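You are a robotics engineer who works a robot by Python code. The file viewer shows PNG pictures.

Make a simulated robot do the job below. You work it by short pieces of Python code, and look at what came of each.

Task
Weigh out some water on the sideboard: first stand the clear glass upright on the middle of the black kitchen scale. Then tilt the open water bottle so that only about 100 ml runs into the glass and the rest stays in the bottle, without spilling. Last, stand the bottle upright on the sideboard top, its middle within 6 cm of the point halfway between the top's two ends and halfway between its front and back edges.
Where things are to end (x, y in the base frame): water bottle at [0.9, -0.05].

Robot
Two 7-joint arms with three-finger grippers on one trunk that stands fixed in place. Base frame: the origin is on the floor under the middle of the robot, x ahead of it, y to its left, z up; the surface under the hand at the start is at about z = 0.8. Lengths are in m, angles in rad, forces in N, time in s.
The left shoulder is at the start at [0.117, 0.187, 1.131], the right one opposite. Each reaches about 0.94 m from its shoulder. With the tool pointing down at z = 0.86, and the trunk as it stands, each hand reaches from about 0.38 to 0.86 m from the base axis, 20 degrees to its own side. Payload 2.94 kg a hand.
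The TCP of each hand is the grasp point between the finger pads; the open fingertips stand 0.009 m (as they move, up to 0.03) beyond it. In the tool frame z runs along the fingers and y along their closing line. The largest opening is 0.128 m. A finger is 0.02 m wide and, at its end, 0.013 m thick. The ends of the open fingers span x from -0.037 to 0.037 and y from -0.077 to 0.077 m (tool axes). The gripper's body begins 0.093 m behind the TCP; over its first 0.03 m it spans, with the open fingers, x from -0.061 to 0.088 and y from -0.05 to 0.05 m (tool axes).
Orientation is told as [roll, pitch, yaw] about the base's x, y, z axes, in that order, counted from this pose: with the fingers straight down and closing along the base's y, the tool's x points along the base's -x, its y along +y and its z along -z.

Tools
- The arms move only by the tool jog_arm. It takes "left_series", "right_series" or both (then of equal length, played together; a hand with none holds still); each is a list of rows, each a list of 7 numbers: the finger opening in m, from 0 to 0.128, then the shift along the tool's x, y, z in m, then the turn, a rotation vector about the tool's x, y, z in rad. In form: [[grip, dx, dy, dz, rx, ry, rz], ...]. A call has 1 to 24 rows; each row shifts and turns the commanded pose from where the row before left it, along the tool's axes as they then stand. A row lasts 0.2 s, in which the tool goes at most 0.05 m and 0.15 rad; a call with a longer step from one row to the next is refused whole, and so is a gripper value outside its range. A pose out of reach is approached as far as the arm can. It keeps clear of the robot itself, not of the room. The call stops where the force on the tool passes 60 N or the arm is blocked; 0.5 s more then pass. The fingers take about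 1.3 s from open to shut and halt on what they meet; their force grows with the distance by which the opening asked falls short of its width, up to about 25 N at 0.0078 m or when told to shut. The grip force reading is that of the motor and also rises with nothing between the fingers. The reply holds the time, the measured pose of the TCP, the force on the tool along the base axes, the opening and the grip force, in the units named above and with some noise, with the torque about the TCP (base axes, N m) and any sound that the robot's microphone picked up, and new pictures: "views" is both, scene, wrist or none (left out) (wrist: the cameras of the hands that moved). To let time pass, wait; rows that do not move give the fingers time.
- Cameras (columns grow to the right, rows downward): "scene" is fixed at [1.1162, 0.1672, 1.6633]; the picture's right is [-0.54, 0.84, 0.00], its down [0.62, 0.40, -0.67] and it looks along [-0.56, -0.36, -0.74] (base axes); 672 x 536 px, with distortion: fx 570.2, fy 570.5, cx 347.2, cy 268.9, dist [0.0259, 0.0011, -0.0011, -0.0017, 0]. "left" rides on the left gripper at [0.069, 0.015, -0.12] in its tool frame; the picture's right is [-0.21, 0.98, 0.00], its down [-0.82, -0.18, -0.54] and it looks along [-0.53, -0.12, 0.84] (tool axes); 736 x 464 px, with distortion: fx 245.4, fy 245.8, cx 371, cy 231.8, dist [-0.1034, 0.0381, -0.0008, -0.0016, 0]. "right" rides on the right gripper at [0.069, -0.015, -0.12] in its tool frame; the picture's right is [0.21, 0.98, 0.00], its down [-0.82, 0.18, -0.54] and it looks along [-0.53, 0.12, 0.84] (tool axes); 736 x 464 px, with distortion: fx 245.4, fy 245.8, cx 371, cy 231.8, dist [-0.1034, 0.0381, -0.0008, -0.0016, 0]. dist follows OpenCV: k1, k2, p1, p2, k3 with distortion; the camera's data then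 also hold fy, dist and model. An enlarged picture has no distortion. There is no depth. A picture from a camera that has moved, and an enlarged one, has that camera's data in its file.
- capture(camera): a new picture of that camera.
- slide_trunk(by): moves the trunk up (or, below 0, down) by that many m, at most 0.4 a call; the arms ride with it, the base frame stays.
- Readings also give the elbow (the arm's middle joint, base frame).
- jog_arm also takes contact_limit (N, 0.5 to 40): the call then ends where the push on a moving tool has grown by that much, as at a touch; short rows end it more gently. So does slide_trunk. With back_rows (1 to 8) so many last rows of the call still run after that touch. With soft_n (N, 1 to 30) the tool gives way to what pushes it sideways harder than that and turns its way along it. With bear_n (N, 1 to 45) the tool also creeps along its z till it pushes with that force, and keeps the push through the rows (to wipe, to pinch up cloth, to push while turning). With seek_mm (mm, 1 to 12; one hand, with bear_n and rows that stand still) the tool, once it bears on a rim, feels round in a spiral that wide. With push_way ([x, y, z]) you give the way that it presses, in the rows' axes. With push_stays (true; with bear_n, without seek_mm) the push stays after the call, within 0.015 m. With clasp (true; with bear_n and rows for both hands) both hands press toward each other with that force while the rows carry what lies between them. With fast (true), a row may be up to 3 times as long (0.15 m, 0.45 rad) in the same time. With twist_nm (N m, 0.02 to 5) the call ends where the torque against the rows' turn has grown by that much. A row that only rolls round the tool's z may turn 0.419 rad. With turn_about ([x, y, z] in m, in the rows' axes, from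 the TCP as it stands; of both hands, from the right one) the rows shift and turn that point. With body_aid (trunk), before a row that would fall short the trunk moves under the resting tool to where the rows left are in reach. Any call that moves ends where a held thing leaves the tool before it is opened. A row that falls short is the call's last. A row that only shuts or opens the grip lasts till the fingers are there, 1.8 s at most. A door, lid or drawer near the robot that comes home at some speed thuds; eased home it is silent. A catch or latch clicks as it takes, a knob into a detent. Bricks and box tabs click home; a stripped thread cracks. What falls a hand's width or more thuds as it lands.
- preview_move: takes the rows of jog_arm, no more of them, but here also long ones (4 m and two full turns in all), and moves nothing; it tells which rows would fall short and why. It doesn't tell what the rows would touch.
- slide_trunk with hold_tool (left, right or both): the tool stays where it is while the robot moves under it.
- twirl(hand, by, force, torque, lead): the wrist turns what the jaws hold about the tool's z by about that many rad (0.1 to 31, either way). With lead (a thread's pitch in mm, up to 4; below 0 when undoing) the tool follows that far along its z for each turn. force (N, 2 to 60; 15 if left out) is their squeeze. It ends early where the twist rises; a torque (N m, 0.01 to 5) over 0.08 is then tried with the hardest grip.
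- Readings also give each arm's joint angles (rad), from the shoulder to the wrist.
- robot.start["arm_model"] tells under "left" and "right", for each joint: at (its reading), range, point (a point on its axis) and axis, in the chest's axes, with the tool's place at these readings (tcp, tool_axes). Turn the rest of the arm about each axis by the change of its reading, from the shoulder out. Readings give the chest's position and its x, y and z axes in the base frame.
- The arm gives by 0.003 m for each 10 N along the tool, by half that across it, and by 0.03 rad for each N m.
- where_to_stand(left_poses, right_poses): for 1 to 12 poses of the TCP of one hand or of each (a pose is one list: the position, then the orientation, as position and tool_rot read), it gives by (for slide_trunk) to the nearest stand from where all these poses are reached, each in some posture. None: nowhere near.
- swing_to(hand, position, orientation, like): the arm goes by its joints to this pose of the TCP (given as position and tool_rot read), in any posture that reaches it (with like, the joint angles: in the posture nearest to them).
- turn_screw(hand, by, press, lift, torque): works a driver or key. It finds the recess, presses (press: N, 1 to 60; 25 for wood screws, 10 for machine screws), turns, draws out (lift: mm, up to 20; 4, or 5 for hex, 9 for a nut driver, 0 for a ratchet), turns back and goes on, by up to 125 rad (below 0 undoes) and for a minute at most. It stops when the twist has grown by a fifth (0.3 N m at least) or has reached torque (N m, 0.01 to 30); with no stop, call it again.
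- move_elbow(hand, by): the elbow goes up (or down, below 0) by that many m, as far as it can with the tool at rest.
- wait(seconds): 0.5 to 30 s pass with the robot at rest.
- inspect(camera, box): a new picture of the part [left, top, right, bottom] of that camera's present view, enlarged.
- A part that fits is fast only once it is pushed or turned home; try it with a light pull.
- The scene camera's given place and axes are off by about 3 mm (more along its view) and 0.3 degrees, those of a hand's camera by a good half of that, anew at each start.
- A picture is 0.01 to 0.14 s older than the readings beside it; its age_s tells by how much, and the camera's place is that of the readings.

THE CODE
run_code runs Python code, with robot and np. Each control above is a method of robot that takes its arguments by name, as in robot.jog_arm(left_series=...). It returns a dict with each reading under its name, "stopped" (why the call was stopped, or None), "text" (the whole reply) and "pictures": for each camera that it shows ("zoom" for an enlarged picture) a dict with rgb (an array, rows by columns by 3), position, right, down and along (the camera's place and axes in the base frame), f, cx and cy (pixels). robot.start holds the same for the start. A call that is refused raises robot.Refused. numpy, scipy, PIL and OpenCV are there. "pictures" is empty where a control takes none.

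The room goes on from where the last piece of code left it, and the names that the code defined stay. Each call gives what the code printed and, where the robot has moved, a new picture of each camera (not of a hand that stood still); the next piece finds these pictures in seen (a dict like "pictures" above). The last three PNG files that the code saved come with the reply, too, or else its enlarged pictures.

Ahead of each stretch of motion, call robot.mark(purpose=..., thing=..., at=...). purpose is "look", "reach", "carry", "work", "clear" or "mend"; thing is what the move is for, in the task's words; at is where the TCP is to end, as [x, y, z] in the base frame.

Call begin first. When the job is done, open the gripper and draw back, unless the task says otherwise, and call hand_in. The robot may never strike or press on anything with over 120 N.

Request:
begin()

```text
The code runs in /workdir/runs/start0.
t: 0.0
left_position: [0.6331, 0.1221, 1.189]
left_tool_rot: [0.0, -0.001, -0.001]
left_ft_force: [-0.4, 0.2, 0.7]
left_wrist_torque: [0.03, 0.01, -0.01]
left_gripper_width: 0.1279
left_grasp_force: 0.1
left_joint angles: [2.463, 1.049, -1.206, 1.293, -1.278, 2.011, -2.255]
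left_elbow: [0.419, 0.3348, 1.2743]
right_position: [0.4186, -0.3419, 1.169]
right_tool_rot: [0.001, 0.0, 0.001]
right_ft_force: [0.0, 0.0, -0.3]
right_wrist_torque: [0.0, -0.02, 0.0]
right_gripper_width: 0.1279
right_grasp_force: 0.0
right_joint angles: [0.799, 2.016, 0.415, 1.888, 2.183, -1.972, 0.712]
right_elbow: [0.1717, -0.52, 1.2592]
trunk travel left (down, up): [-0.323, 0.224]
chest position: [0.0692, 0.0, 1.1188]
chest axes: [[0.8346, 0.0, -0.5509], [0.0, 1.0, 0.0], [0.5509, 0.0, 0.8346]]
at 0 s; pictures: scene, right, left
```

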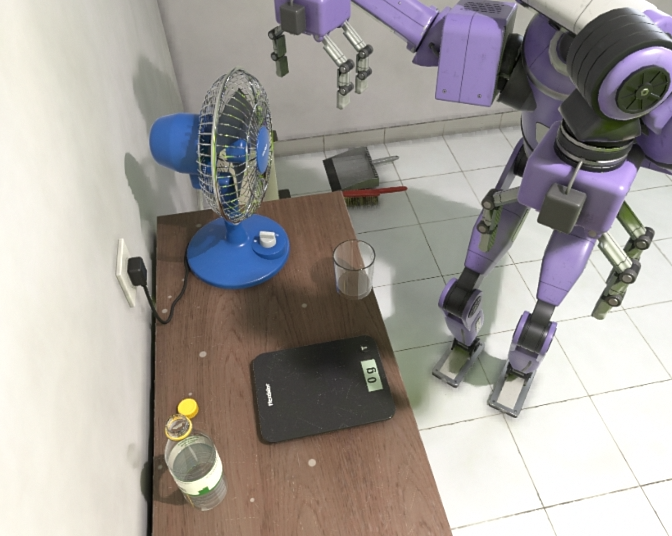

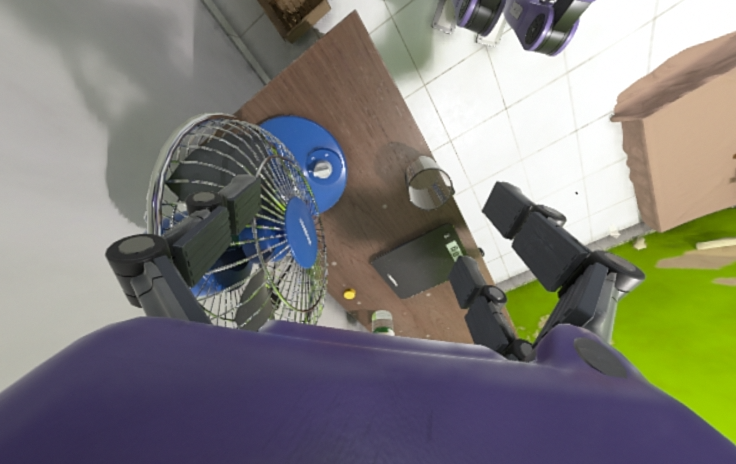

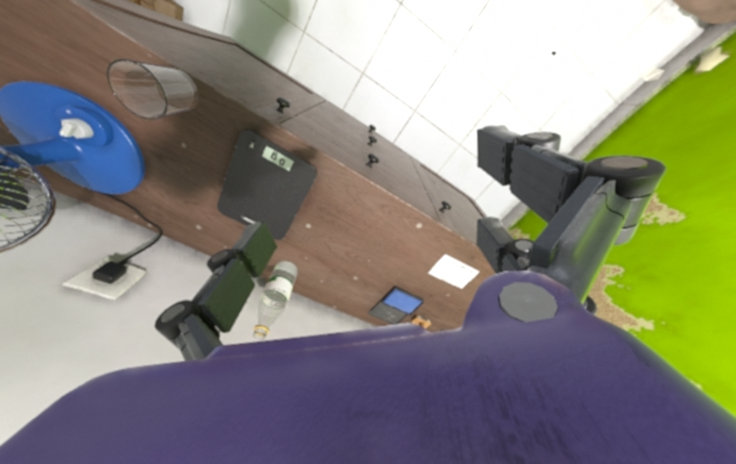

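```python
import numpy as np, cv2
from PIL import Image
S=robot.start
print(S.keys())
for k,v in S['pictures'].items():
    print(k,{a:(b if a!='rgb' else b.shape) for a,b in v.items()})
print(S['arm_model'])
for k,v in S['pictures'].items():
    Image.fromarray(v['rgb']).resize((v['rgb'].shape[1]*2,v['rgb'].shape[0]*2),Image.LANCZOS).save(f'{k}0.png')
```

```text
dict_keys(['stopped', 'text', 't', 'left_position', 'left_tool_rot', 'left_ft_force', 'left_wrist_torque', 'left_gripper_width', 'left_grasp_force', 'left_joint angles', 'left_elbow', 'right_position', 'right_tool_rot', 'right_ft_force', 'right_wrist_torque', 'right_gripper_width', 'right_grasp_force', 'right_joint angles', 'right_elbow', 'trunk travel left (down, up)', 'chest position', 'chest axes', 'pictures', 'arm_model'])
scene {'position': array([1.1162, 0.1672, 1.6633]), 'right': array([-0.5432,  0.8396,  0.    ]), 'down': array([ 0.6221,  0.4025, -0.6716]), 'along': array([-0.5639, -0.3648, -0.7409]), 'f': 570.2, 'cx': 347.2, 'cy': 268.9, 'fy': 570.5, 'dist': array([ 0.0259,  0.0011, -0.0011, -0.0017,  0.    ]), 'model': 'radial', 'age_s': 0.091, 'rgb': (536, 672, 3)}
right {'position': array([ 0.3496, -0.3557,  1.2904]), 'right': array([-2.146e-01,  9.767e-01,  3.000e-04]), 'down': array([0.8218, 0.1805, 0.5404]), 'along': array([ 0.5278,  0.1162, -0.8413]), 'f': 245.4, 'cx': 371.0, 'cy': 231.8, 'fy': 245.8, 'dist': array([-0.1034,  0.0381, -0.0008, -0.0016,  0.    ]), 'model': 'radial', 'age_s': 0.088, 'rgb': (464, 736, 3)}
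left {'position': array([0.5629, 0.137 , 1.3084]), 'right': array([ 0.2151,  0.9766, -0.0015]), 'down': array([ 0.8217, -0.1801,  0.5407]), 'along': array([ 0.5277, -0.1175, -0.8412]), 'f': 245.4, 'cx': 371.0, 'cy': 231.8, 'fy': 245.8, 'dist': array([-0.1034,  0.0381, -0.0008, -0.0016,  0.    ]), 'model': 'radial', 'age_s': 0.097, 'rgb': (464, 736, 3)}
{'left': {'at': [2.46196, 1.04824, -1.20585, 1.29277, -1.27706, 2.00992, -2.25514], 'range': [[-1.15192, 2.96706], [-0.40143, 2.56563], [-2.56563, 2.56563], [0.03491, 2.51327], [-2.86234, 2.86234], [-2.00713, 2.00713], [-3.00197, 3.00197]], 'point': [[0.02, 0.1256, 0.0], [0.0336, 0.1872, 0.0366], [0.0839, 0.2398, 0.118], [0.205, 0.3354, 0.3232], [0.244, 0.282, 0.4135], [0.2997, 0.1218, 0.5667], [0.33, 0.1218, 0.5208]], 'axis': [[0.0, -0.9553, -0.2955], [-0.7778, -0.1857, 0.6004], [-0.4606, -0.4815, -0.7457], [0.8792, -0.1322, -0.4577], [-0.2435, 0.701, -0.6703], [0.6466, 0.6325, 0.4266], [-0.5508, 0.0002, 0.8346]], 'slides': [False, False, False, False, False, False, False], 'tcp': [0.4307, 0.1217, 0.368], 'tool_axes': [[-0.8346, -0.0004, -0.5508], [-0.0002, 1.0, -0.0004], [0.5508, -0.0002, -0.8346]]}, 'right': {'at': [0.79901, 2.01533, 0.41574, 1.8888, 2.18376, -1.97205, 0.71244], 'range': [[-1.15192, 2.96706], [-0.40143, 2.56563], [-2.56563, 2.56563], [0.03491, 2.51327], [-2.86234, 2.86234], [-2.00713, 2.00713], [-3.00197, 3.00197]], 'point': [[0.02, -0.1256, 0.0], [0.0355, -0.1967, 0.0062], [0.0242, -0.2967, 0.0486], [0.0089, -0.5196, 0.175], [0.0486, -0.4789, 0.2714], [0.1323, -0.3415, 0.4337], [0.1626, -0.3415, 0.3878]], 'axis': [[0.0, -0.9553, 0.2955], [-0.6974, -0.2118, -0.6846], [-0.1032, -0.9157, 0.3884], [-0.9305, 0.2268, 0.2877], [0.3662, 0.6014, 0.7101], [0.5451, -0.7571, 0.3602], [0.5513, 0.0, -0.8343]], 'slides':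 [False, False, False, False, False, False, False], 'tcp': [0.2635, -0.3415, 0.2351], 'tool_axes': [[-0.8343, 0.0005, -0.5513], [0.0005, 1.0, 0.0003], [0.5513, 0.0, -0.8343]]}}
at 0 s; pictures: scene0.png, right0.png, left0.png
```

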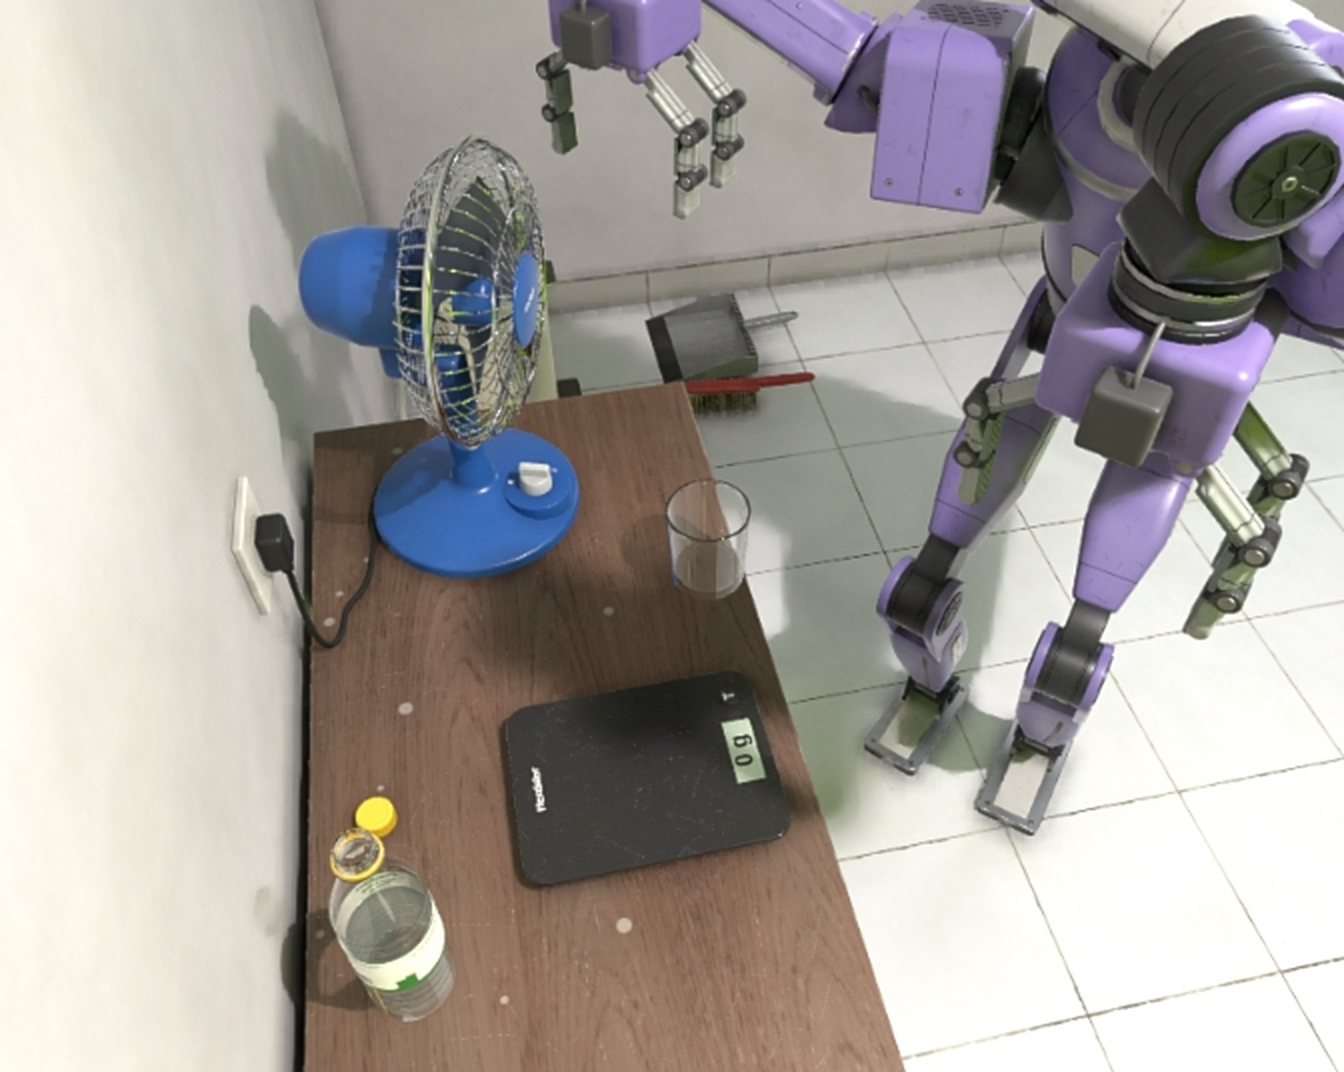

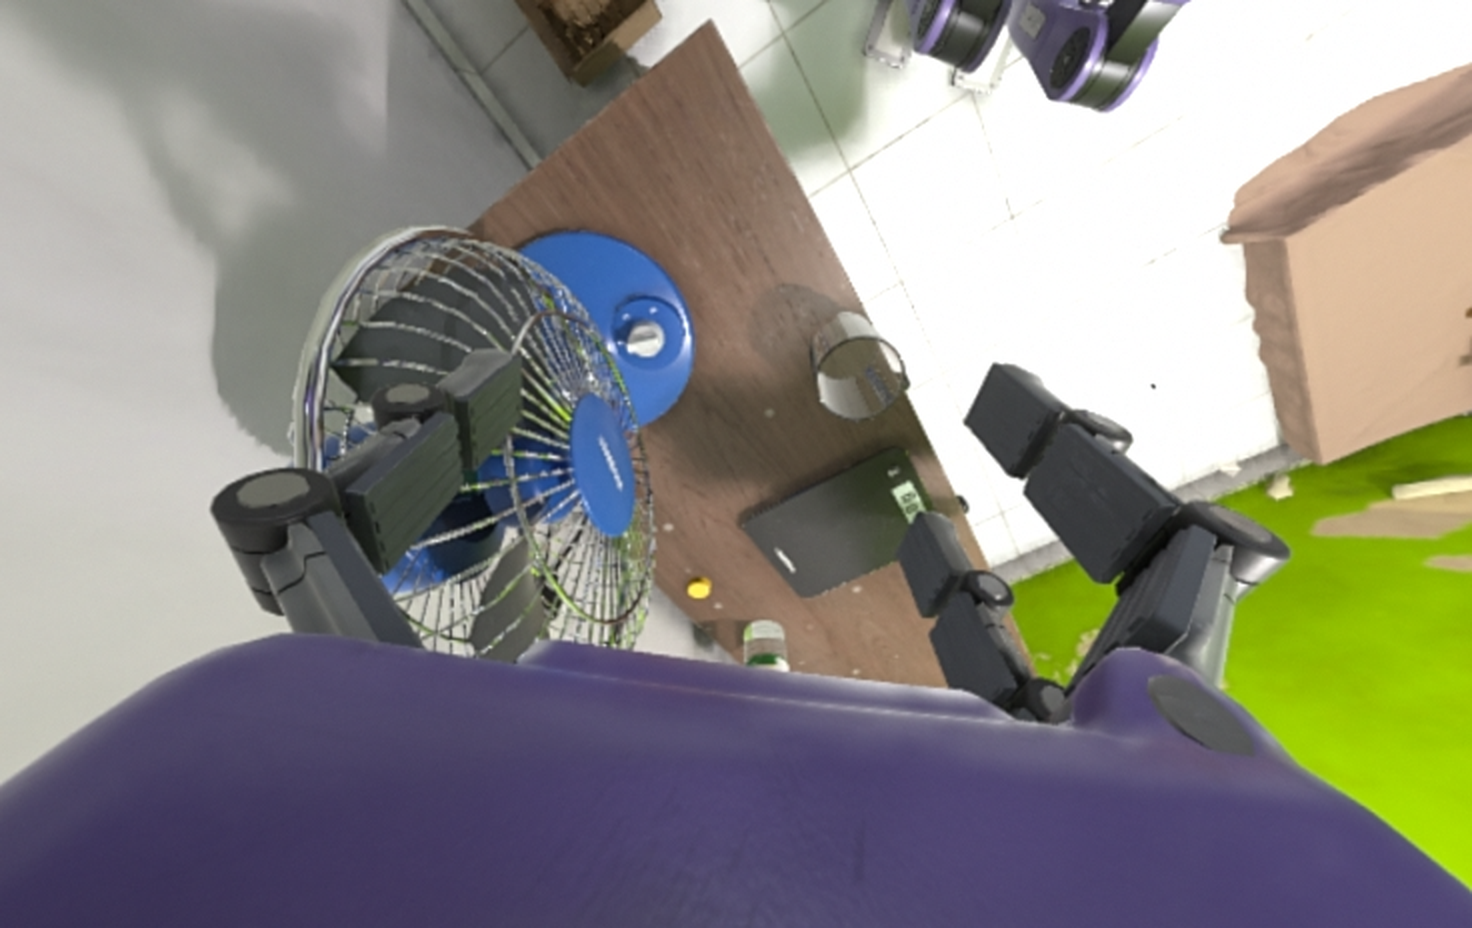

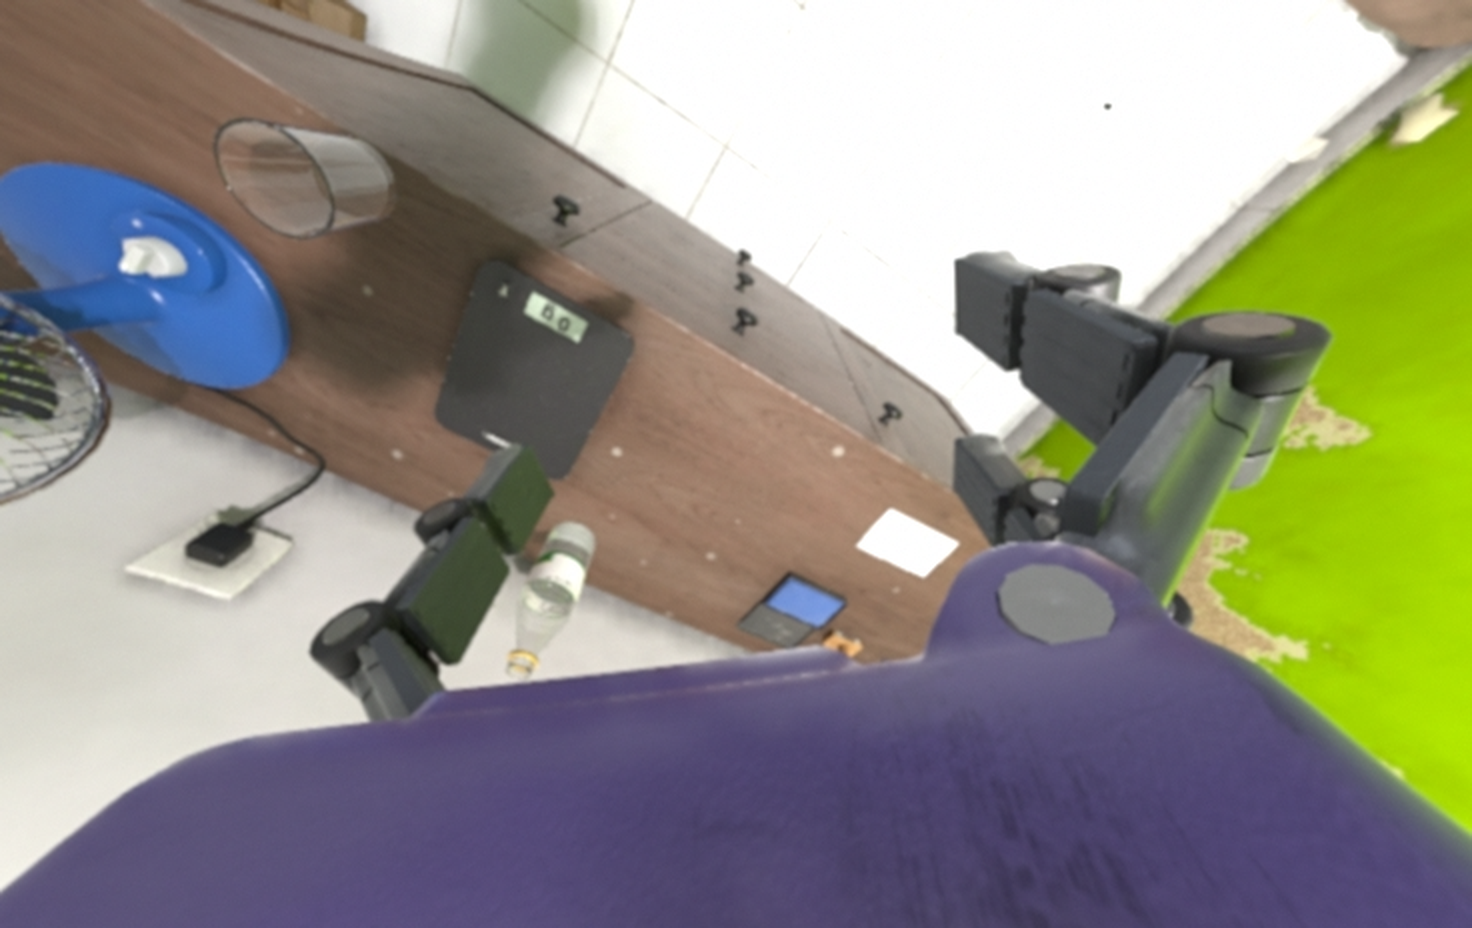

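```python
from scipy.spatial.transform import Rotation as Rot
def ray(p,u,v):
    fy=p.get('fy',p['f'])
    K=np.array([[p['f'],0,p['cx']],[0,fy,p['cy']],[0,0,1]])
    d=p.get('dist',None)
    if d is None: d=np.zeros(5)
    xy=cv2.undistortPointsIter(np.array([[[u,v]]],float),K,np.array(d,float),None,None,(3,100,1e-9))[0,0]
    r=xy[0]*np.array(p['right'])+xy[1]*np.array(p['down'])+np.array(p['along'])
    return np.array(p['position']),r/np.linalg.norm(r)
def onz(p,u,v,z):
    o,r=ray(p,u,v); return o+r*(z-o[2])/r[2]
def proj(p,X):
    X=np.atleast_2d(X)-np.array(p['position'])
    c=np.stack([X@np.array(p['right']),X@np.array(p['down']),X@np.array(p['along'])],1)
    fy=p.get('fy',p['f'])
    K=np.array([[p['f'],0,p['cx']],[0,fy,p['cy']],[0,0,1]])
    d=p.get('dist',None)
    if d is None: d=np.zeros(5)
    return cv2.projectPoints(c,np.zeros(3),np.zeros(3),K,np.array(d,float))[0][:,0]
def tri(*obs):
    A=np.zeros((3,3));b=np.zeros(3);rs=[]
    for p,u,v in obs:
        o,r=ray(p,u,v);M=np.eye(3)-np.outer(r,r);A+=M;b+=M@o;rs.append((o,M))
    X=np.linalg.solve(A,b)
    return X,[round(float(np.linalg.norm(M@(X-o))),4) for o,M in rs]
P=S['pictures'];sc,rc,lc=P['scene'],P['right'],P['left']
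h=lambda u,v:((u+.5)/2-.5,(v+.5)/2-.5)
print('spot',tri((sc,*h(608,611)),(rc,*h(769,412)),(lc,*h(367,291))))
print('spot2',tri((sc,*h(624,926)),(rc,*h(857,589)),(lc,*h(617,452))))
print('spot3',tri((sc,*h(405,708)),(rc,*h(668,526)),(lc,*h(397,454))))
print('corner',tri((sc,*h(684,381)),(rc,*h(711,19))))
print('cap',tri((sc,*h(375,814)),(rc,*h(699,587))))
Z={}
for n,b in dict(glass=[300,220,410,320],bottle=[130,390,270,520],scale=[240,320,410,456]).items():
    r=robot.inspect(camera='scene',box=b);Z[n]=r['pictures']['zoom'];print({a:(b if a!='rgb' else b.shape) for a,b in Z[n].items()})
    Image.fromarray(Z[n]['rgb']).save(n+'.png')
```

```text
spot (array([ 0.58510498, -0.27463997,  0.79985225]), [0.0021, 0.0015, 0.0018])
spot2 (array([ 0.83160476, -0.08090664,  0.79989961]), [0.0016, 0.0008, 0.0012])
spot3 (array([ 0.77347535, -0.36266075,  0.79842085]), [0.0025, 0.0011, 0.0018])
corner (array([ 0.26056999, -0.40040447,  0.80286762]), [0.0008, 0.0008])
cap (array([ 0.86690192, -0.30642925,  0.8081189 ]), [0.0022, 0.0022])
{'position': array([1.1162, 0.1672, 1.6633]), 'right': array([-0.5432,  0.8396,  0.    ]), 'down': array([ 0.6221,  0.4025, -0.6716]), 'along': array([-0.5639, -0.3648, -0.7409]), 'f': 3066.6, 'cx': 293.7, 'cy': 262.8, 'age_s': 0.091, 'rgb': (538, 672, 3)}
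{'position': array([1.1162, 0.1672, 1.6633]), 'right': array([-0.5432,  0.8396,  0.    ]), 'down': array([ 0.6221,  0.4025, -0.6716]), 'along': array([-0.5639, -0.3648, -0.7409]), 'f': 2369.2, 'cx': 943.3, 'cy': -500.7, 'age_s': 0.091, 'rgb': (538, 672, 3)}
{'position': array([1.1162, 0.1672, 1.6633]), 'right': array([-0.5432,  0.8396,  0.    ]), 'down': array([ 0.6221,  0.4025, -0.6716]), 'along': array([-0.5639, -0.3648, -0.7409]), 'f': 2256.1, 'cx': 423.2, 'cy': -201.5, 'age_s': 0.091, 'rgb': (538, 672, 3)}
at 0 s; pictures: glass.png, bottle.png, scale.png
```

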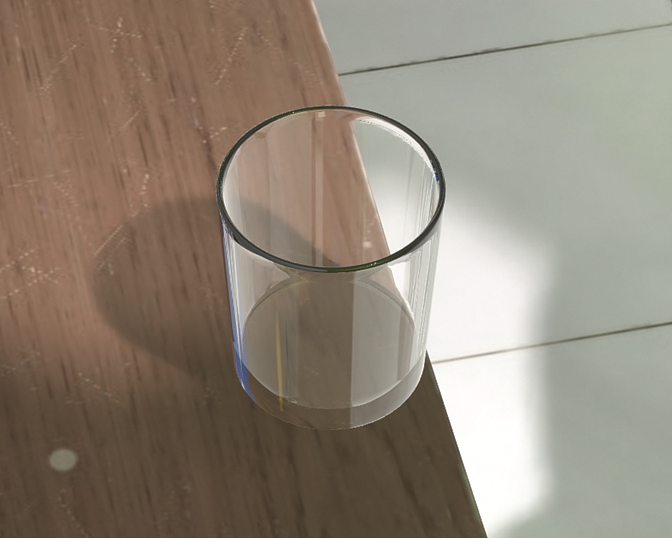

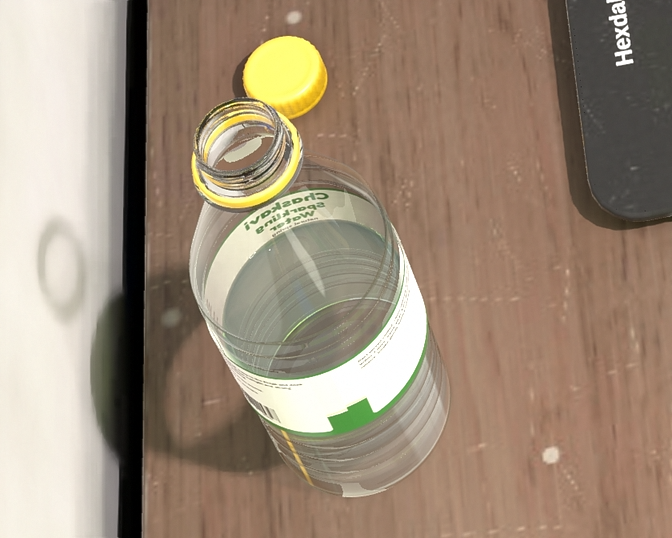

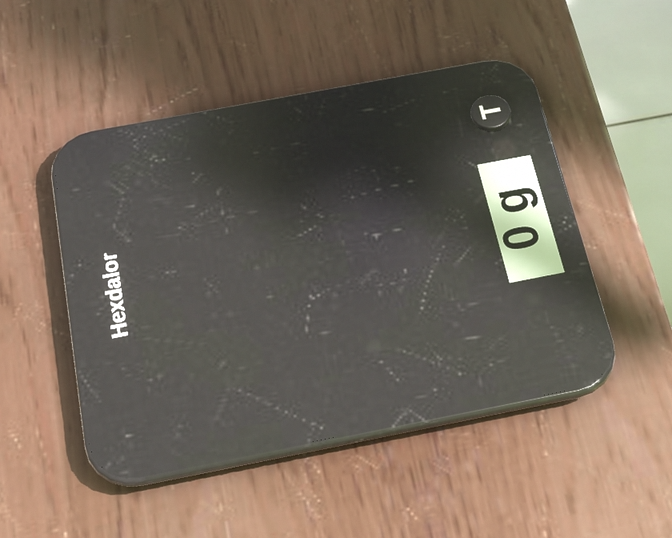

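```python
for n,(c,b) in dict(lglass=('left',[85,40,215,135]),lbottle=('left',[215,250,345,350]),lscale=('left',[190,120,350,250])).items():
    r=robot.inspect(camera=c,box=b);Z[n]=r['pictures']['zoom'];print({a:(b if a!='rgb' else b.shape) for a,b in Z[n].items()})
    Image.fromarray(Z[n]['rgb']).save(n+'.png')
```

```text
{'position': array([0.5629, 0.137 , 1.3084]), 'right': array([ 0.2151,  0.9766, -0.0015]), 'down': array([ 0.8217, -0.1801,  0.5407]), 'along': array([ 0.5277, -0.1175, -0.8412]), 'f': 1093.1, 'cx': 1408.2, 'cy': 911.3, 'age_s': 0.097, 'rgb': (461, 736, 3)}
{'position': array([0.5629, 0.137 , 1.3084]), 'right': array([ 0.2151,  0.9766, -0.0015]), 'down': array([ 0.8217, -0.1801,  0.5407]), 'along': array([ 0.5277, -0.1175, -0.8412]), 'f': 1061.6, 'cx': 780.1, 'cy': -78.7, 'age_s': 0.097, 'rgb': (461, 736, 3)}
{'position': array([0.5629, 0.137 , 1.3084]), 'right': array([ 0.2151,  0.9766, -0.0015]), 'down': array([ 0.8217, -0.1801,  0.5407]), 'along': array([ 0.5277, -0.1175, -0.8412]), 'f': 823.4, 'cx': 724.5, 'cy': 396.4, 'age_s': 0.097, 'rgb': (461, 736, 3)}
at 0 s; pictures: lglass.png, lbottle.png, lscale.png
```

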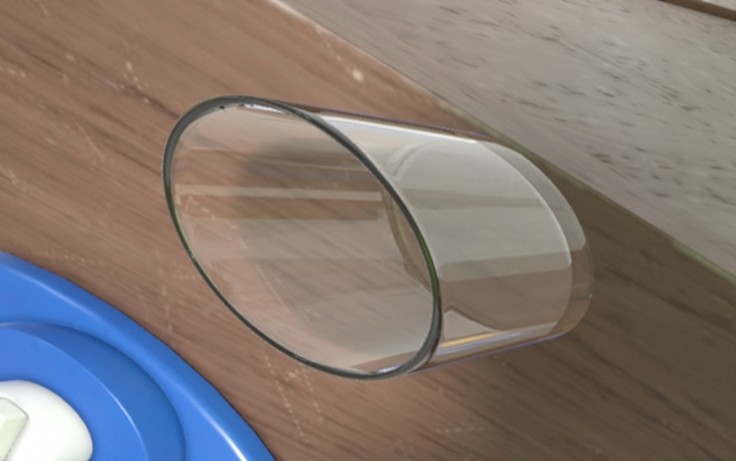

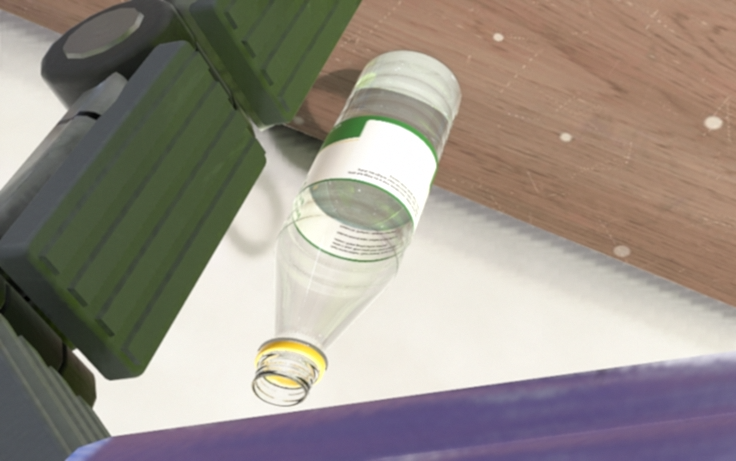

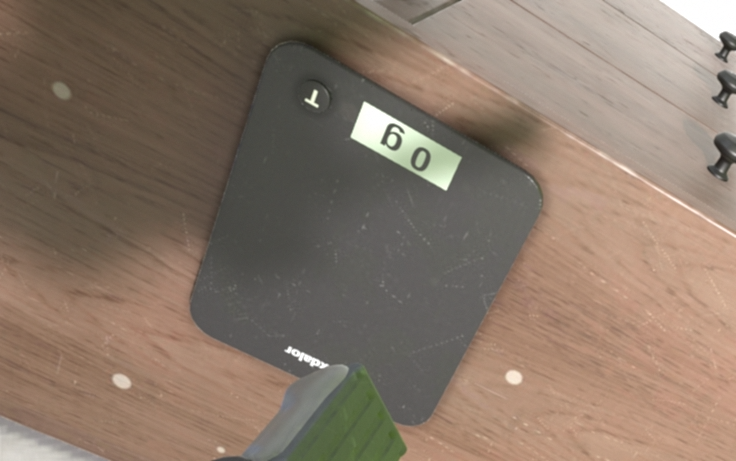

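```python
for n,(c,b) in dict(rglass=('right',[375,145,485,220]),rscale=('right',[335,215,515,340]),lend=('left',[340,210,540,340])).items():
    r=robot.inspect(camera=c,box=b);Z[n]=r['pictures']['zoom'];print({a:(b if a!='rgb' else b.shape) for a,b in Z[n].items()})
    Image.fromarray(Z[n]['rgb']).save(n+'.png')
```

```text
{'position': array([ 0.3496, -0.3557,  1.2904]), 'right': array([-2.146e-01,  9.767e-01,  3.000e-04]), 'down': array([0.8218, 0.1805, 0.5404]), 'along': array([ 0.5278,  0.1162, -0.8413]), 'f': 1452.1, 'cx': 6.6, 'cy': 530.3, 'age_s': 0.088, 'rgb': (461, 736, 3)}
{'position': array([ 0.3496, -0.3557,  1.2904]), 'right': array([-2.146e-01,  9.767e-01,  3.000e-04]), 'down': array([0.8218, 0.1805, 0.5404]), 'along': array([ 0.5278,  0.1162, -0.8413]), 'f': 861.9, 'cx': 165.3, 'cy': 60.5, 'age_s': 0.088, 'rgb': (461, 736, 3)}
{'position': array([0.5629, 0.137 , 1.3084]), 'right': array([ 0.2151,  0.9766, -0.0015]), 'down': array([ 0.8217, -0.1801,  0.5407]), 'along': array([ 0.5277, -0.1175, -0.8412]), 'f': 821.1, 'cx': 119.5, 'cy': 76.1, 'age_s': 0.097, 'rgb': (461, 736, 3)}
at 0 s; pictures: rglass.png, rscale.png, lend.png
```

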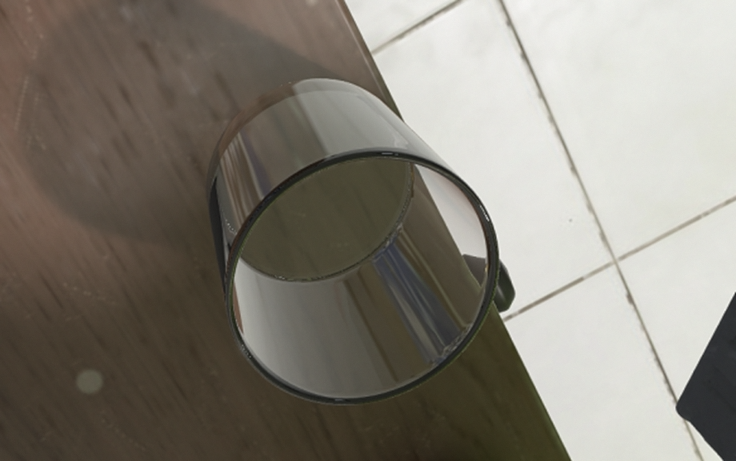

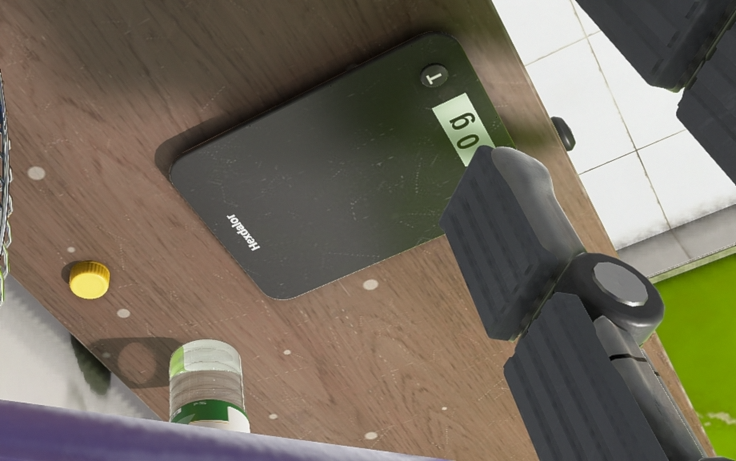

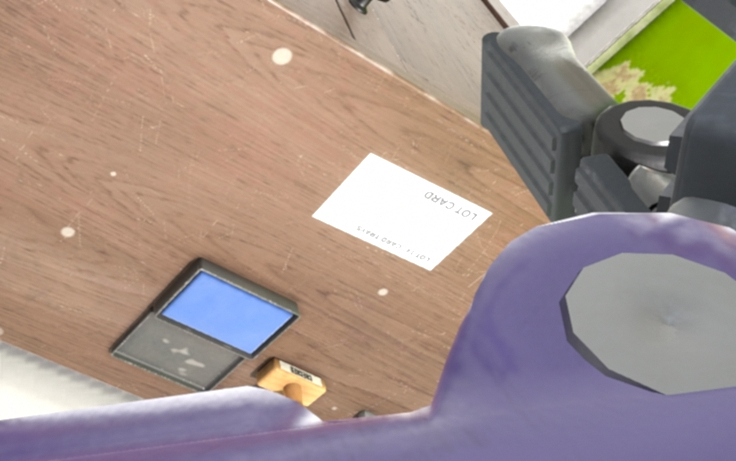

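```python
from scipy.optimize import least_squares
np.set_printoptions(precision=4,suppress=True)
def fitc(obs,x0,zfix=None):
    def res(x):
        z=x[3] if zfix is None else zfix
        return [np.linalg.norm(onz(p,u,v,z)[:2]-x[:2])-x[2] for p,pts in obs for u,v in pts]
    r=least_squares(res,x0 if zfix is None else x0[:3]);return r.x,np.abs(r.fun).max()
gr=[(Z['glass'],[(217,190),(331,105),(446,190),(333,272),(250,130),(412,130),(250,247),(412,248)]),
(Z['lglass'],[(163,170),(235,95),(443,310),(370,380),(350,143),(230,317)]),
(Z['rglass'],[(225,290),(380,149),(499,255),(345,405)])]
print('rim',fitc(gr,[.5,-.2,.04,.9]))
for g in gr: print(fitc([g],[.5,-.2,.04],0.895))
gb=[(Z['glass'],[(238,375),(270,414),(332,430),(392,412),(423,370)]),(Z['lglass'],[(594,285),(570,205),(525,152),(578,326)]),(Z['rglass'],[(208,190),(250,108),(325,78),(385,100)])]
print('base',fitc(gb,[.5,-.2,.04,.8]),fitc(gb,[.5,-.2,.04,.8],.8))
bl=[(Z['bottle'],[(194,143),(243,97),(281,132),(232,178)]),(Z['lbottle'],[(252,385),(282,406),(309,391),(280,370)])]
print('lip',fitc(bl,[.95,-.2,.013,1.02]))
bb=[(Z['bottle'],[(451,395),(430,457),(355,497),(300,478)]),(Z['lbottle'],[(360,75),(405,51),(448,68),(461,95)]),(Z['rscale'],[(172,355),(205,339),(238,352)])]
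print('bbase',fitc(bb,[.95,-.2,.03,.8]),fitc(bb,[.95,-.2,.03,.8],.803))
lt=[(Z['bottle'],[(300,378),(360,352),(400,290),(240,364),(320,190),(375,205)]),(Z['lbottle'],[(294,210),(345,179),(414,225),(365,263)])]
print('label top',fitc(lt,[.95,-.2,.03,.93]))
lb=[(Z['bottle'],[(330,438),(400,405),(427,345),(280,430)]),(Z['lbottle'],[(335,128),(375,114),(420,133),(438,160)])]
print('label bot',fitc(lb,[.95,-.2,.03,.87]))
yr=[(Z['bottle'],[(191,165),(243,210),(302,155),(285,192)]),(Z['lbottle'],[(255,358),(290,338),(328,365)])]
print('ring',fitc(yr,[.95,-.2,.016,1.0]))
# scale
for a,b,c in [((477,164),(364,101),(432,108)),((531,155),(364,101),(465,93))]:
    pass
print('disp',tri((Z['scale'],531,155),(Z['lscale'],364,101),(Z['rscale'],465,93)))
print('disp',tri((Z['scale'],477,164),(Z['lscale'],350,137),(Z['rscale'],432,108)))
print('disp',tri((Z['scale'],565,272),(Z['lscale'],462,157)))
print('disp',tri((Z['scale'],509,283),(Z['lscale'],446,190)))
print('T',tri((Z['scale'],490,111),(Z['lscale'],313,97),(Z['rscale'],434,77)))
for nm,pts in dict(front=[(sc,*h(684,381)),(sc,*h(904,1068)),(lc,*h(950,487))],back=[(sc,*h(314,434)),(sc,*h(304,1068)),(lc,*h(740,640))]).items():
    print(nm,[onz(*p,.8) for p in pts])
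```

```text
rim (array([ 0.4938, -0.2185,  0.0399,  0.8932]), np.float64(0.003645950257696609))
(array([ 0.4945, -0.2195,  0.0397]), np.float64(0.00024249395814332497))
(array([ 0.4963, -0.2146,  0.0399]), np.float64(0.0011715067502122145))
(array([ 0.4919, -0.2184,  0.0398]), np.float64(0.0001674772612757225))
base (array([ 0.494 , -0.2173,  0.036 ,  0.8053]), np.float64(0.0031590349085982156)) (array([ 0.4933, -0.2181,  0.0343]), np.float64(0.0032365538189170207))
lip (array([ 0.9509, -0.1888,  0.0134,  1.0111]), np.float64(0.002615398501641863))
bbase (array([ 0.9513, -0.188 ,  0.0305,  0.8036]), np.float64(0.0014684300223193128)) (array([ 0.9514, -0.1881,  0.0303]), np.float64(0.0015294626059207915))
label top (array([ 0.9505, -0.1876,  0.0319,  0.913 ]), np.float64(0.0024740738622050923))
label bot (array([ 0.9516, -0.1875,  0.0306,  0.8605]), np.float64(0.00174107335744449))
ring (array([ 0.9516, -0.1903,  0.0162,  0.995 ]), np.float64(0.0029086180654814726))
disp (array([ 0.6276, -0.091 ,  0.8203]), [0.0016, 0.0015, 0.0007])
disp (array([ 0.6444, -0.1081,  0.8203]), [0.002, 0.0017, 0.0013])
disp (array([ 0.6703, -0.0485,  0.8212]), [0.0016, 0.0016])
disp (array([ 0.6872, -0.0659,  0.8204]), [0.0015, 0.0015])
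T (array([ 0.6189, -0.1174,  0.8226]), [0.0018, 0.0015, 0.001])
front [array([ 0.2582, -0.403 ,  0.8   ]), array([0.8077, 0.1465, 0.8   ]), array([0.9739, 0.321 , 0.8   ])]
back [array([ 0.5576, -0.6968,  0.8   ]), array([ 1.0397, -0.2144,  0.8   ]), array([ 1.213 , -0.0109,  0.8   ])]
at 0 s; pictures: none, as the robot has not moved
```

```python
R0=np.diag([-1.,1,-1])
def Rof(e): return Rot.from_euler('xyz',e).as_matrix()@R0
def eul(R): return Rot.from_matrix(R@R0.T).as_euler('xyz')
sd=lambda X:np.array([(X[0]+X[1])/2**.5,(X[0]-X[1])/2**.5,X[2]])
xy=lambda s,d,z:np.array([(s+d)/2**.5,(s-d)/2**.5,z])
def line(p,a,b,z):
    A=onz(p,*a,z);B=onz(p,*b,z);return np.cross([A[0],A[1],1],[B[0],B[1],1])
def quad(p,E,z):
    L=[line(p,a,b,z) for a,b in E];C=[np.cross(L[i],L[(i+1)%4]) for i in range(4)];C=np.array([c[:2]/c[2] for c in C]);return C,C.mean(0)
print(quad(Z['scale'],[((95,131),(485,61)),((541,98),(613,345)),((580,392),(135,484)),((85,445),(52,175))],.82))
print(quad(Z['lscale'],[((267,58),(191,300)),((305,44),(530,175)),((540,212),(435,410)),((400,422),(207,334))],.82))
print('fan hub',sd(tri((sc,*h(527,300)),(rc,*h(608,465)))[0]))
print('fan knob',sd(tri((sc,*h(535,472)),(rc,*h(645,340)))[0]))
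fb=fitc([(sc,[h(374,515),h(470,574),h(578,495),h(530,432)])],[.5,-.4,.1],.81)[0];print(fb,sd([*fb[:2],0]))
for u,v in [(470,135),(545,290),(470,445)]:
    o,r=ray(sc,*h(u,v))
    for s_ in (-0.05,0.06,0.17):
        t=(s_-sd(o)[0])/sd(r)[0];print((u,v),sd(o+t*r))
def side(head,pitch):
    hd,p=np.radians([head,pitch])
    z=np.array([np.cos(hd)*np.cos(p),np.sin(hd)*np.cos(p),-np.sin(p)])
    x=np.array([np.cos(hd)*np.sin(p),np.sin(hd)*np.sin(p),np.cos(p)])
    return np.stack([x,np.cross(z,x),z],1)
for head in (-30,-38,-45):
  for pitch in (10,20,30):
    r=robot.where_to_stand(left_poses=[[0.953,-0.19,0.885,*eul(side(head,pitch))]])
    print(head,pitch,r['text'])
r=robot.inspect(camera='scene',box=[440,0,672,330]);Z['lh']=r['pictures']['zoom']
im=Z['lh']['rgb'].copy()
T=np.array(S['left_position']);R=Rof(S['left_tool_rot'])
for zz in(-.093,-.123):
    pts=proj(Z['lh'],np.array([T+R@[x,y,zz] for x,y in[(-.061,-.05),(.088,-.05),(.088,.05),(-.061,.05)]]))
    cv2.polylines(im,[pts.astype(np.int32)],True,(255,0,0),1)
for q in ([0,0,0],[0,0,-.238],[0,-.064,.009],[.027,.064,.009],[-.027,.064,.009]):
    cv2.circle(im,tuple(proj(Z['lh'],T+R@q)[0].astype(int)),3,(0,255,0),-1)
Image.fromarray(im).save('lh.png')
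```

```text
(array([[ 0.5805, -0.1223],
       [ 0.7004, -0.0041],
       [ 0.856 , -0.1572],
       [ 0.7363, -0.277 ]]), array([ 0.7183, -0.1401]))
(array([[ 0.5821, -0.1193],
       [ 0.7003, -0.0008],
       [ 0.8529, -0.1517],
       [ 0.7353, -0.2716]]), array([ 0.7176, -0.1358]))
fan hub [0.0773 0.6401 1.0669]
fan knob [0.0695 0.6543 0.8542]
[ 0.5395 -0.4765  0.1066] [0.0446 0.7184 0.    ]
(470, 135) [-0.05    0.6672  1.1555]
(470, 135) [0.06   0.6676 1.2139]
(470, 135) [0.17   0.6681 1.2722]
(545, 290) [-0.05    0.6182  0.986 ]
(545, 290) [0.06   0.6243 1.0638]
(545, 290) [0.17   0.6304 1.1416]
(470, 445) [-0.05    0.7203  0.7955]
(470, 445) [0.06   0.7146 0.8952]
(470, 445) [0.17   0.709  0.9949]
-30 10 by: -0.3
-30 20 by: -0.3
-30 30 by: -0.3
-38 10 by: -0.3
-38 20 by: -0.3
-38 30 by: None
-45 10 by: -0.3
-45 20 by: -0.3
-45 30 by: None
at 0 s; pictures: scene, lh.png
```

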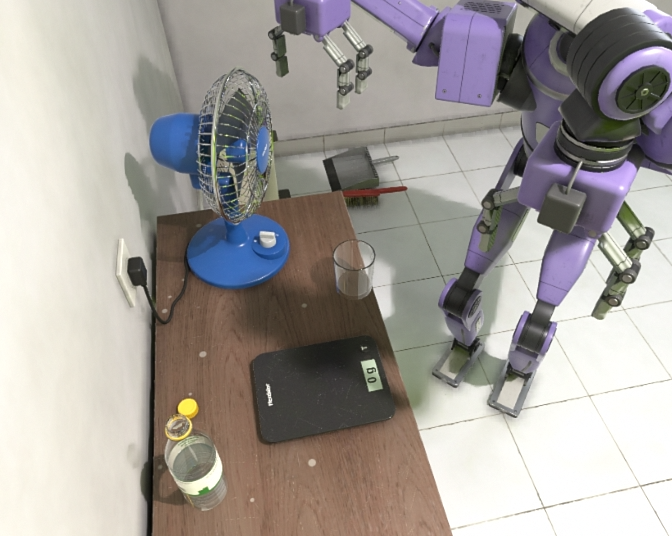

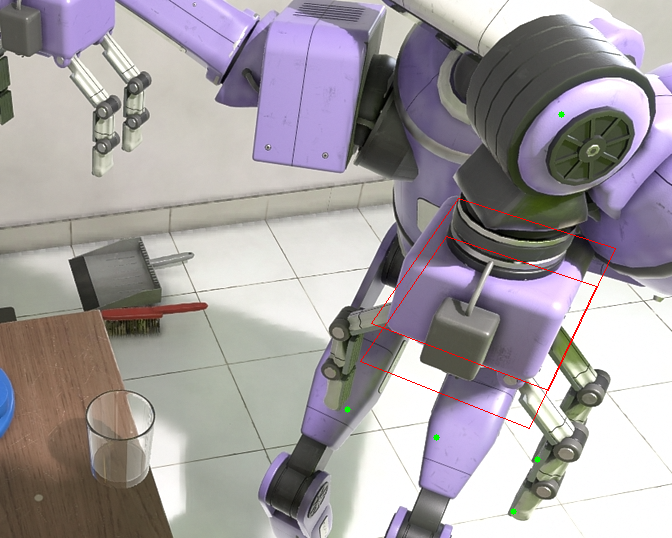

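```python
AM=S['arm_model']
def fk(hand,q,st=S):
    m=AM[hand];Rr=np.eye(3);t=np.zeros(3);pts=[];axs=[]
    for i in range(7):
        p=np.array(m['point'][i]);a=np.array(m['axis'][i]);a=a/np.linalg.norm(a)
        pts.append(Rr@p+t);axs.append(Rr@a)
        Q=Rot.from_rotvec(a*(q[i]-m['at'][i])).as_matrix()
        t=Rr@(p-Q@p)+t;Rr=Rr@Q
    C=np.array(st['chest axes']).T;c=np.array(st['chest position'])
    T=C@(Rr@np.array(m['tcp'])+t)+c;RT=C@Rr@np.array(m['tool_axes']).T
    return T,RT,np.array(pts)@C.T+c,np.array(axs)@C.T
for hd in('left','right'):
    T,RT,pts,axs=fk(hd,S[hd+'_joint angles']);print(T,RT,pts,sep='\n')
def row(p0,R0_,p1,R1,g): return [g,*(R0_.T@(np.array(p1)-p0)),*Rot.from_matrix(R0_.T@R1).as_rotvec()]
pr=np.array(S['right_position']);Rr=Rof(S['right_tool_rot'])
r=robot.preview_move(right_series=[row(pr,Rr,[.6,-.2,1.15],side(0,60),.1),row(np.array([.6,-.2,1.15]),side(0,60),[.951,-.188,.885],side(0,30),.1)]);print(r)
for head in(-20,-10,0,10):
    print(head,[robot.where_to_stand(right_poses=[[0.953,-0.19,0.885,*eul(side(head,p))]])['text'] for p in(20,30,40,50)])
for x in (.86,.88,.9,.91,.92,.93,.94,.95,.96,.97,.98):
    print(x,[robot.where_to_stand(left_poses=[[x,-0.19,z,*eul(side(-35,15))]])['text'] for z in(.885,1.0)])
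```

```text
[0.6313 0.1223 1.1892]
[[-1.     -0.0012  0.001 ]
 [-0.0012  1.      0.001 ]
 [-0.001   0.001  -1.    ]]
[[0.0859 0.1256 1.1078]
 [0.1174 0.1872 1.1309]
 [0.2042 0.2399 1.1712]
 [0.4181 0.3356 1.2759]
 [0.5004 0.2822 1.3299]
 [0.6312 0.1221 1.4272]
 [0.6312 0.1221 1.3722]]
[ 0.4189 -0.3418  1.1699]
[[-1.      0.0015  0.0006]
 [ 0.0014  1.     -0.0007]
 [-0.0006 -0.0008 -1.    ]]
[[ 0.0859 -0.1256  1.1078]
 [ 0.1022 -0.1967  1.1044]
 [ 0.1162 -0.2967  1.1461]
 [ 0.173  -0.5195  1.2602]
 [ 0.2593 -0.4789  1.3187]
 [ 0.4187 -0.3416  1.4079]
 [ 0.4187 -0.3417  1.3529]]
{'stopped': None, 'text': "right hand would fall short: row 2 (row 2: the arm would meet the robot's body; short by 0.317 m and 0.384 rad; another posture of the arm reaches the last pose; with body_aid the robot looks for a place from which the rows are in reach)", 'right hand would fall short': "row 2 (row 2: the arm would meet the robot's body; short by 0.317 m and 0.384 rad; another posture of the arm reaches the last pose; with body_aid the robot looks for a place from which the rows are in reach)", 'pictures': {}}
-20 ['by: 0.0', 'by: None', 'by: None', 'by: None']
-10 ['by: 0.0', 'by: None', 'by: None', 'by: None']
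0 ['by: None', 'by: 0.0', 'by: None', 'by: None']
10 ['by: None', 'by: None', 'by: None', 'by: None']
0.86 ['by: -0.2', 'by: -0.2']
0.88 ['by: -0.3', 'by: -0.2']
0.9 ['by: -0.3', 'by: -0.2']
0.91 ['by: -0.3', 'by: -0.2']
0.92 ['by: -0.3', 'by: -0.2']
0.93 ['by: -0.3', 'by: -0.2']
0.94 ['by: -0.3', 'by: -0.2']
0.95 ['by: -0.3', 'by: -0.2']
0.96 ['by: -0.3', 'by: -0.2']
0.97 ['by: -0.3', 'by: None']
0.98 ['by: -0.3', 'by: None']
at 0 s; pictures: scene
```

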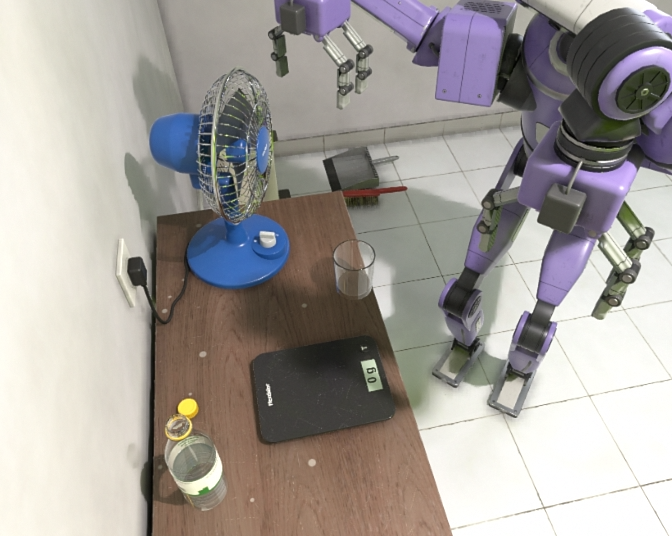

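```python
import time
pl=np.array(S['left_position']);Rl=Rof(S['left_tool_rot'])
F=np.diag([-1.,-1,1])
t0=time.time()
def short(t):
    return t.replace('with body_aid the robot looks for a place from which the rows are in reach','').replace('hand would fall short','')
for flip in (0,1):
  for head in(-20,0,15):
    for p in(20,30,40):
        Rg=side(head,p)@(F if flip else np.eye(3))
        print('R',flip,head,p,short(robot.preview_move(right_series=[row(pr,Rr,[.951,-.188,.885],Rg,.1)])['text']))
print(time.time()-t0)
for flip in (0,1):
  for head in(-25,-45):
    for p in(10,25):
        Rg=side(head,p)@(F if flip else np.eye(3))
        print('L',flip,head,p,short(robot.preview_move(left_series=[row(pl,Rl,[.951,-.188,.885],Rg,.1)])['text']))
for yaw in (-45,0,45,90,135):
    print('Lglass',yaw,short(robot.preview_move(left_series=[row(pl,Rl,[.494,-.218,.87],Rof([0,0,np.radians(yaw)]),.1)])['text']))
    print('Rglass',yaw,short(robot.preview_move(right_series=[row(pr,Rr,[.494,-.218,.87],Rof([0,0,np.radians(yaw)]),.1)])['text']))
print(time.time()-t0)
```

```text
R 0 -20 20 right : row 1 (row 1: the arm would meet the robot's body; short by 0.432 m and 1.972 rad; another posture of the arm reaches the last pose; )
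R 0 -20 30 right : row 1 (row 1: the arm would meet the robot's body; short by 0.423 m and 1.937 rad; another posture of the arm reaches the last pose; )
R 0 -20 40 right : row 1 (row 1: the arm would meet the robot's body; short by 0.414 m and 1.868 rad; no clear posture reaches the last pose from here; it does with the tool turned by [-0.087, -0.244, 0.0] rad about the base axes; )
R 0 0 20 right : row 1 (row 1: the arm would meet the robot's body; short by 0.414 m and 2.094 rad; another posture of the arm reaches the last pose; )
R 0 0 30 right : row 1 (row 1: the arm would meet the robot's body; short by 0.396 m and 1.99 rad; another posture of the arm reaches the last pose; )
R 0 0 40 right : row 1 (row 1: the arm would meet the robot's body; short by 0.387 m and 1.955 rad; the last pose is in reach with the trunk moved by 0.05 m; )
R 0 15 20 right : row 1 (row 1: the arm would meet the robot's body; short by 0.361 m and 1.693 rad; the last pose is in reach with the trunk moved by 0.1 m; )
R 0 15 30 right : row 1 (row 1: the arm would meet the robot's body; short by 0.353 m and 1.658 rad; the last pose is in reach with the trunk moved by 0.1 m; )
R 0 15 40 right : row 1 (row 1: the arm would meet the robot's body; short by 0.34 m and 1.588 rad; another posture of the arm reaches the last pose; )
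R 1 -20 20 right : row 1 (row 1: the arm would meet the robot's body; short by 0.296 m and 0.593 rad; the last pose is in reach with the trunk moved by 0.1 m; )
R 1 -20 30 right : row 1 (row 1: the arm would meet the robot's body; short by 0.305 m and 0.541 rad; another posture of the arm reaches the last pose; )
R 1 -20 40 right : row 1 (row 1: the arm would meet the robot's body; short by 0.32 m and 0.489 rad; no clear posture reaches the last pose from here; it does with the tool turned by [0.052, -0.209, 0.14] rad about the base axes; )
R 1 0 20 right : row 1 (row 1: the arm would meet the robot's body; short by 0.271 m and 0.541 rad; the last pose is in reach with the trunk moved by 0.1 m; )
R 1 0 30 right : row 1 (row 1: the arm would meet the robot's body; short by 0.286 m and 0.489 rad; another posture of the arm reaches the last pose; )
R 1 0 40 right : row 1 (row 1: the arm would meet the robot's body; short by 0.311 m and 0.436 rad; another posture of the arm reaches the last pose; )
R 1 15 20 right : row 1 (row 1: the arm would meet the robot's body; short by 0.274 m and 0.541 rad; the last pose is in reach with the trunk moved by 0.05 m; )
R 1 15 30 right : row 1 (row 1: the arm would meet the robot's body; short by 0.273 m and 0.471 rad; another posture of the arm reaches the last pose; )
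R 1 15 40 right : row 1 (row 1: the arm would meet the robot's body; short by 0.308 m and 0.454 rad; another posture of the arm reaches the last pose; )
8.261204957962036
L 0 -25 10 left : row 1 (row 1: the arm is stretched; short by 0.004 m and 0.017 rad; the last pose is in reach with the trunk moved by -0.15 m; )
L 0 -25 25 left : row 1 (row 1: the arm is stretched; short by 0.01 m and 0.052 rad; the last pose is in reach with the trunk moved by -0.05 m; )
L 0 -45 10 left : row 1 (row 1: the arm is stretched; short by 0.041 m and 0.209 rad; the last pose is in reach with the trunk moved by -0.2 m; )
L 0 -45 25 left : row 1 (row 1: the arm is stretched; short by 0.052 m and 0.227 rad; the last pose is in reach with the trunk moved by -0.1 m; )
L 1 -25 10 left : row 1 (row 1: joint 5 at its end (1 is at the shoulder); short by 0.058 m and 0.175 rad; the last pose is in reach with the trunk moved by -0.15 m; )
L 1 -25 25 left : row 1 (row 1: the arm is stretched; short by 0.01 m and 0.017 rad; the last pose is in reach with the trunk moved by -0.05 m; )
L 1 -45 10 left : row 1 (row 1: the arm is stretched; short by 0.022 m and 0.07 rad; the last pose is in reach with the trunk moved by -0.2 m; )
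L 1 -45 25 left : row 1 (row 1: joint 7 at its end (1 is at the shoulder); short by 0.082 m and 0.209 rad; the last pose is in reach with the trunk moved by -0.1 m; )
Lglass -45 every row is in reach
Rglass -45 right : row 1 (row 1: the arm would meet the robot's body; short by 0.022 m and 0.052 rad; the last pose is in reach with the trunk moved by -0.05 m; )
Lglass 0 every row is in reach
Rglass 0 right : row 1 (row 1: the arm would meet the robot's body; short by 0.022 m and 0.0 rad; the last pose is in reach with the trunk moved by -0.05 m; )
Lglass 45 every row is in reach
Rglass 45 right : row 1 (row 1: the arm would meet the robot's body; short by 0.031 m and 0.07 rad; another posture of the arm reaches the last pose; )
Lglass 90 every row is in reach
Rglass 90 right : row 1 (row 1: the arm would meet the robot's body; short by 0.019 m and 0.087 rad; the last pose is in reach with the trunk moved by -0.05 m; )
Lglass 135 every row is in reach
Rglass 135 right : row 1 (row 1: the arm would meet the robot's body; short by 0.028 m and 0.192 rad; the last pose is in reach with the trunk moved by -0.05 m; )
13.889716863632202
at 0 s; pictures: scene
```

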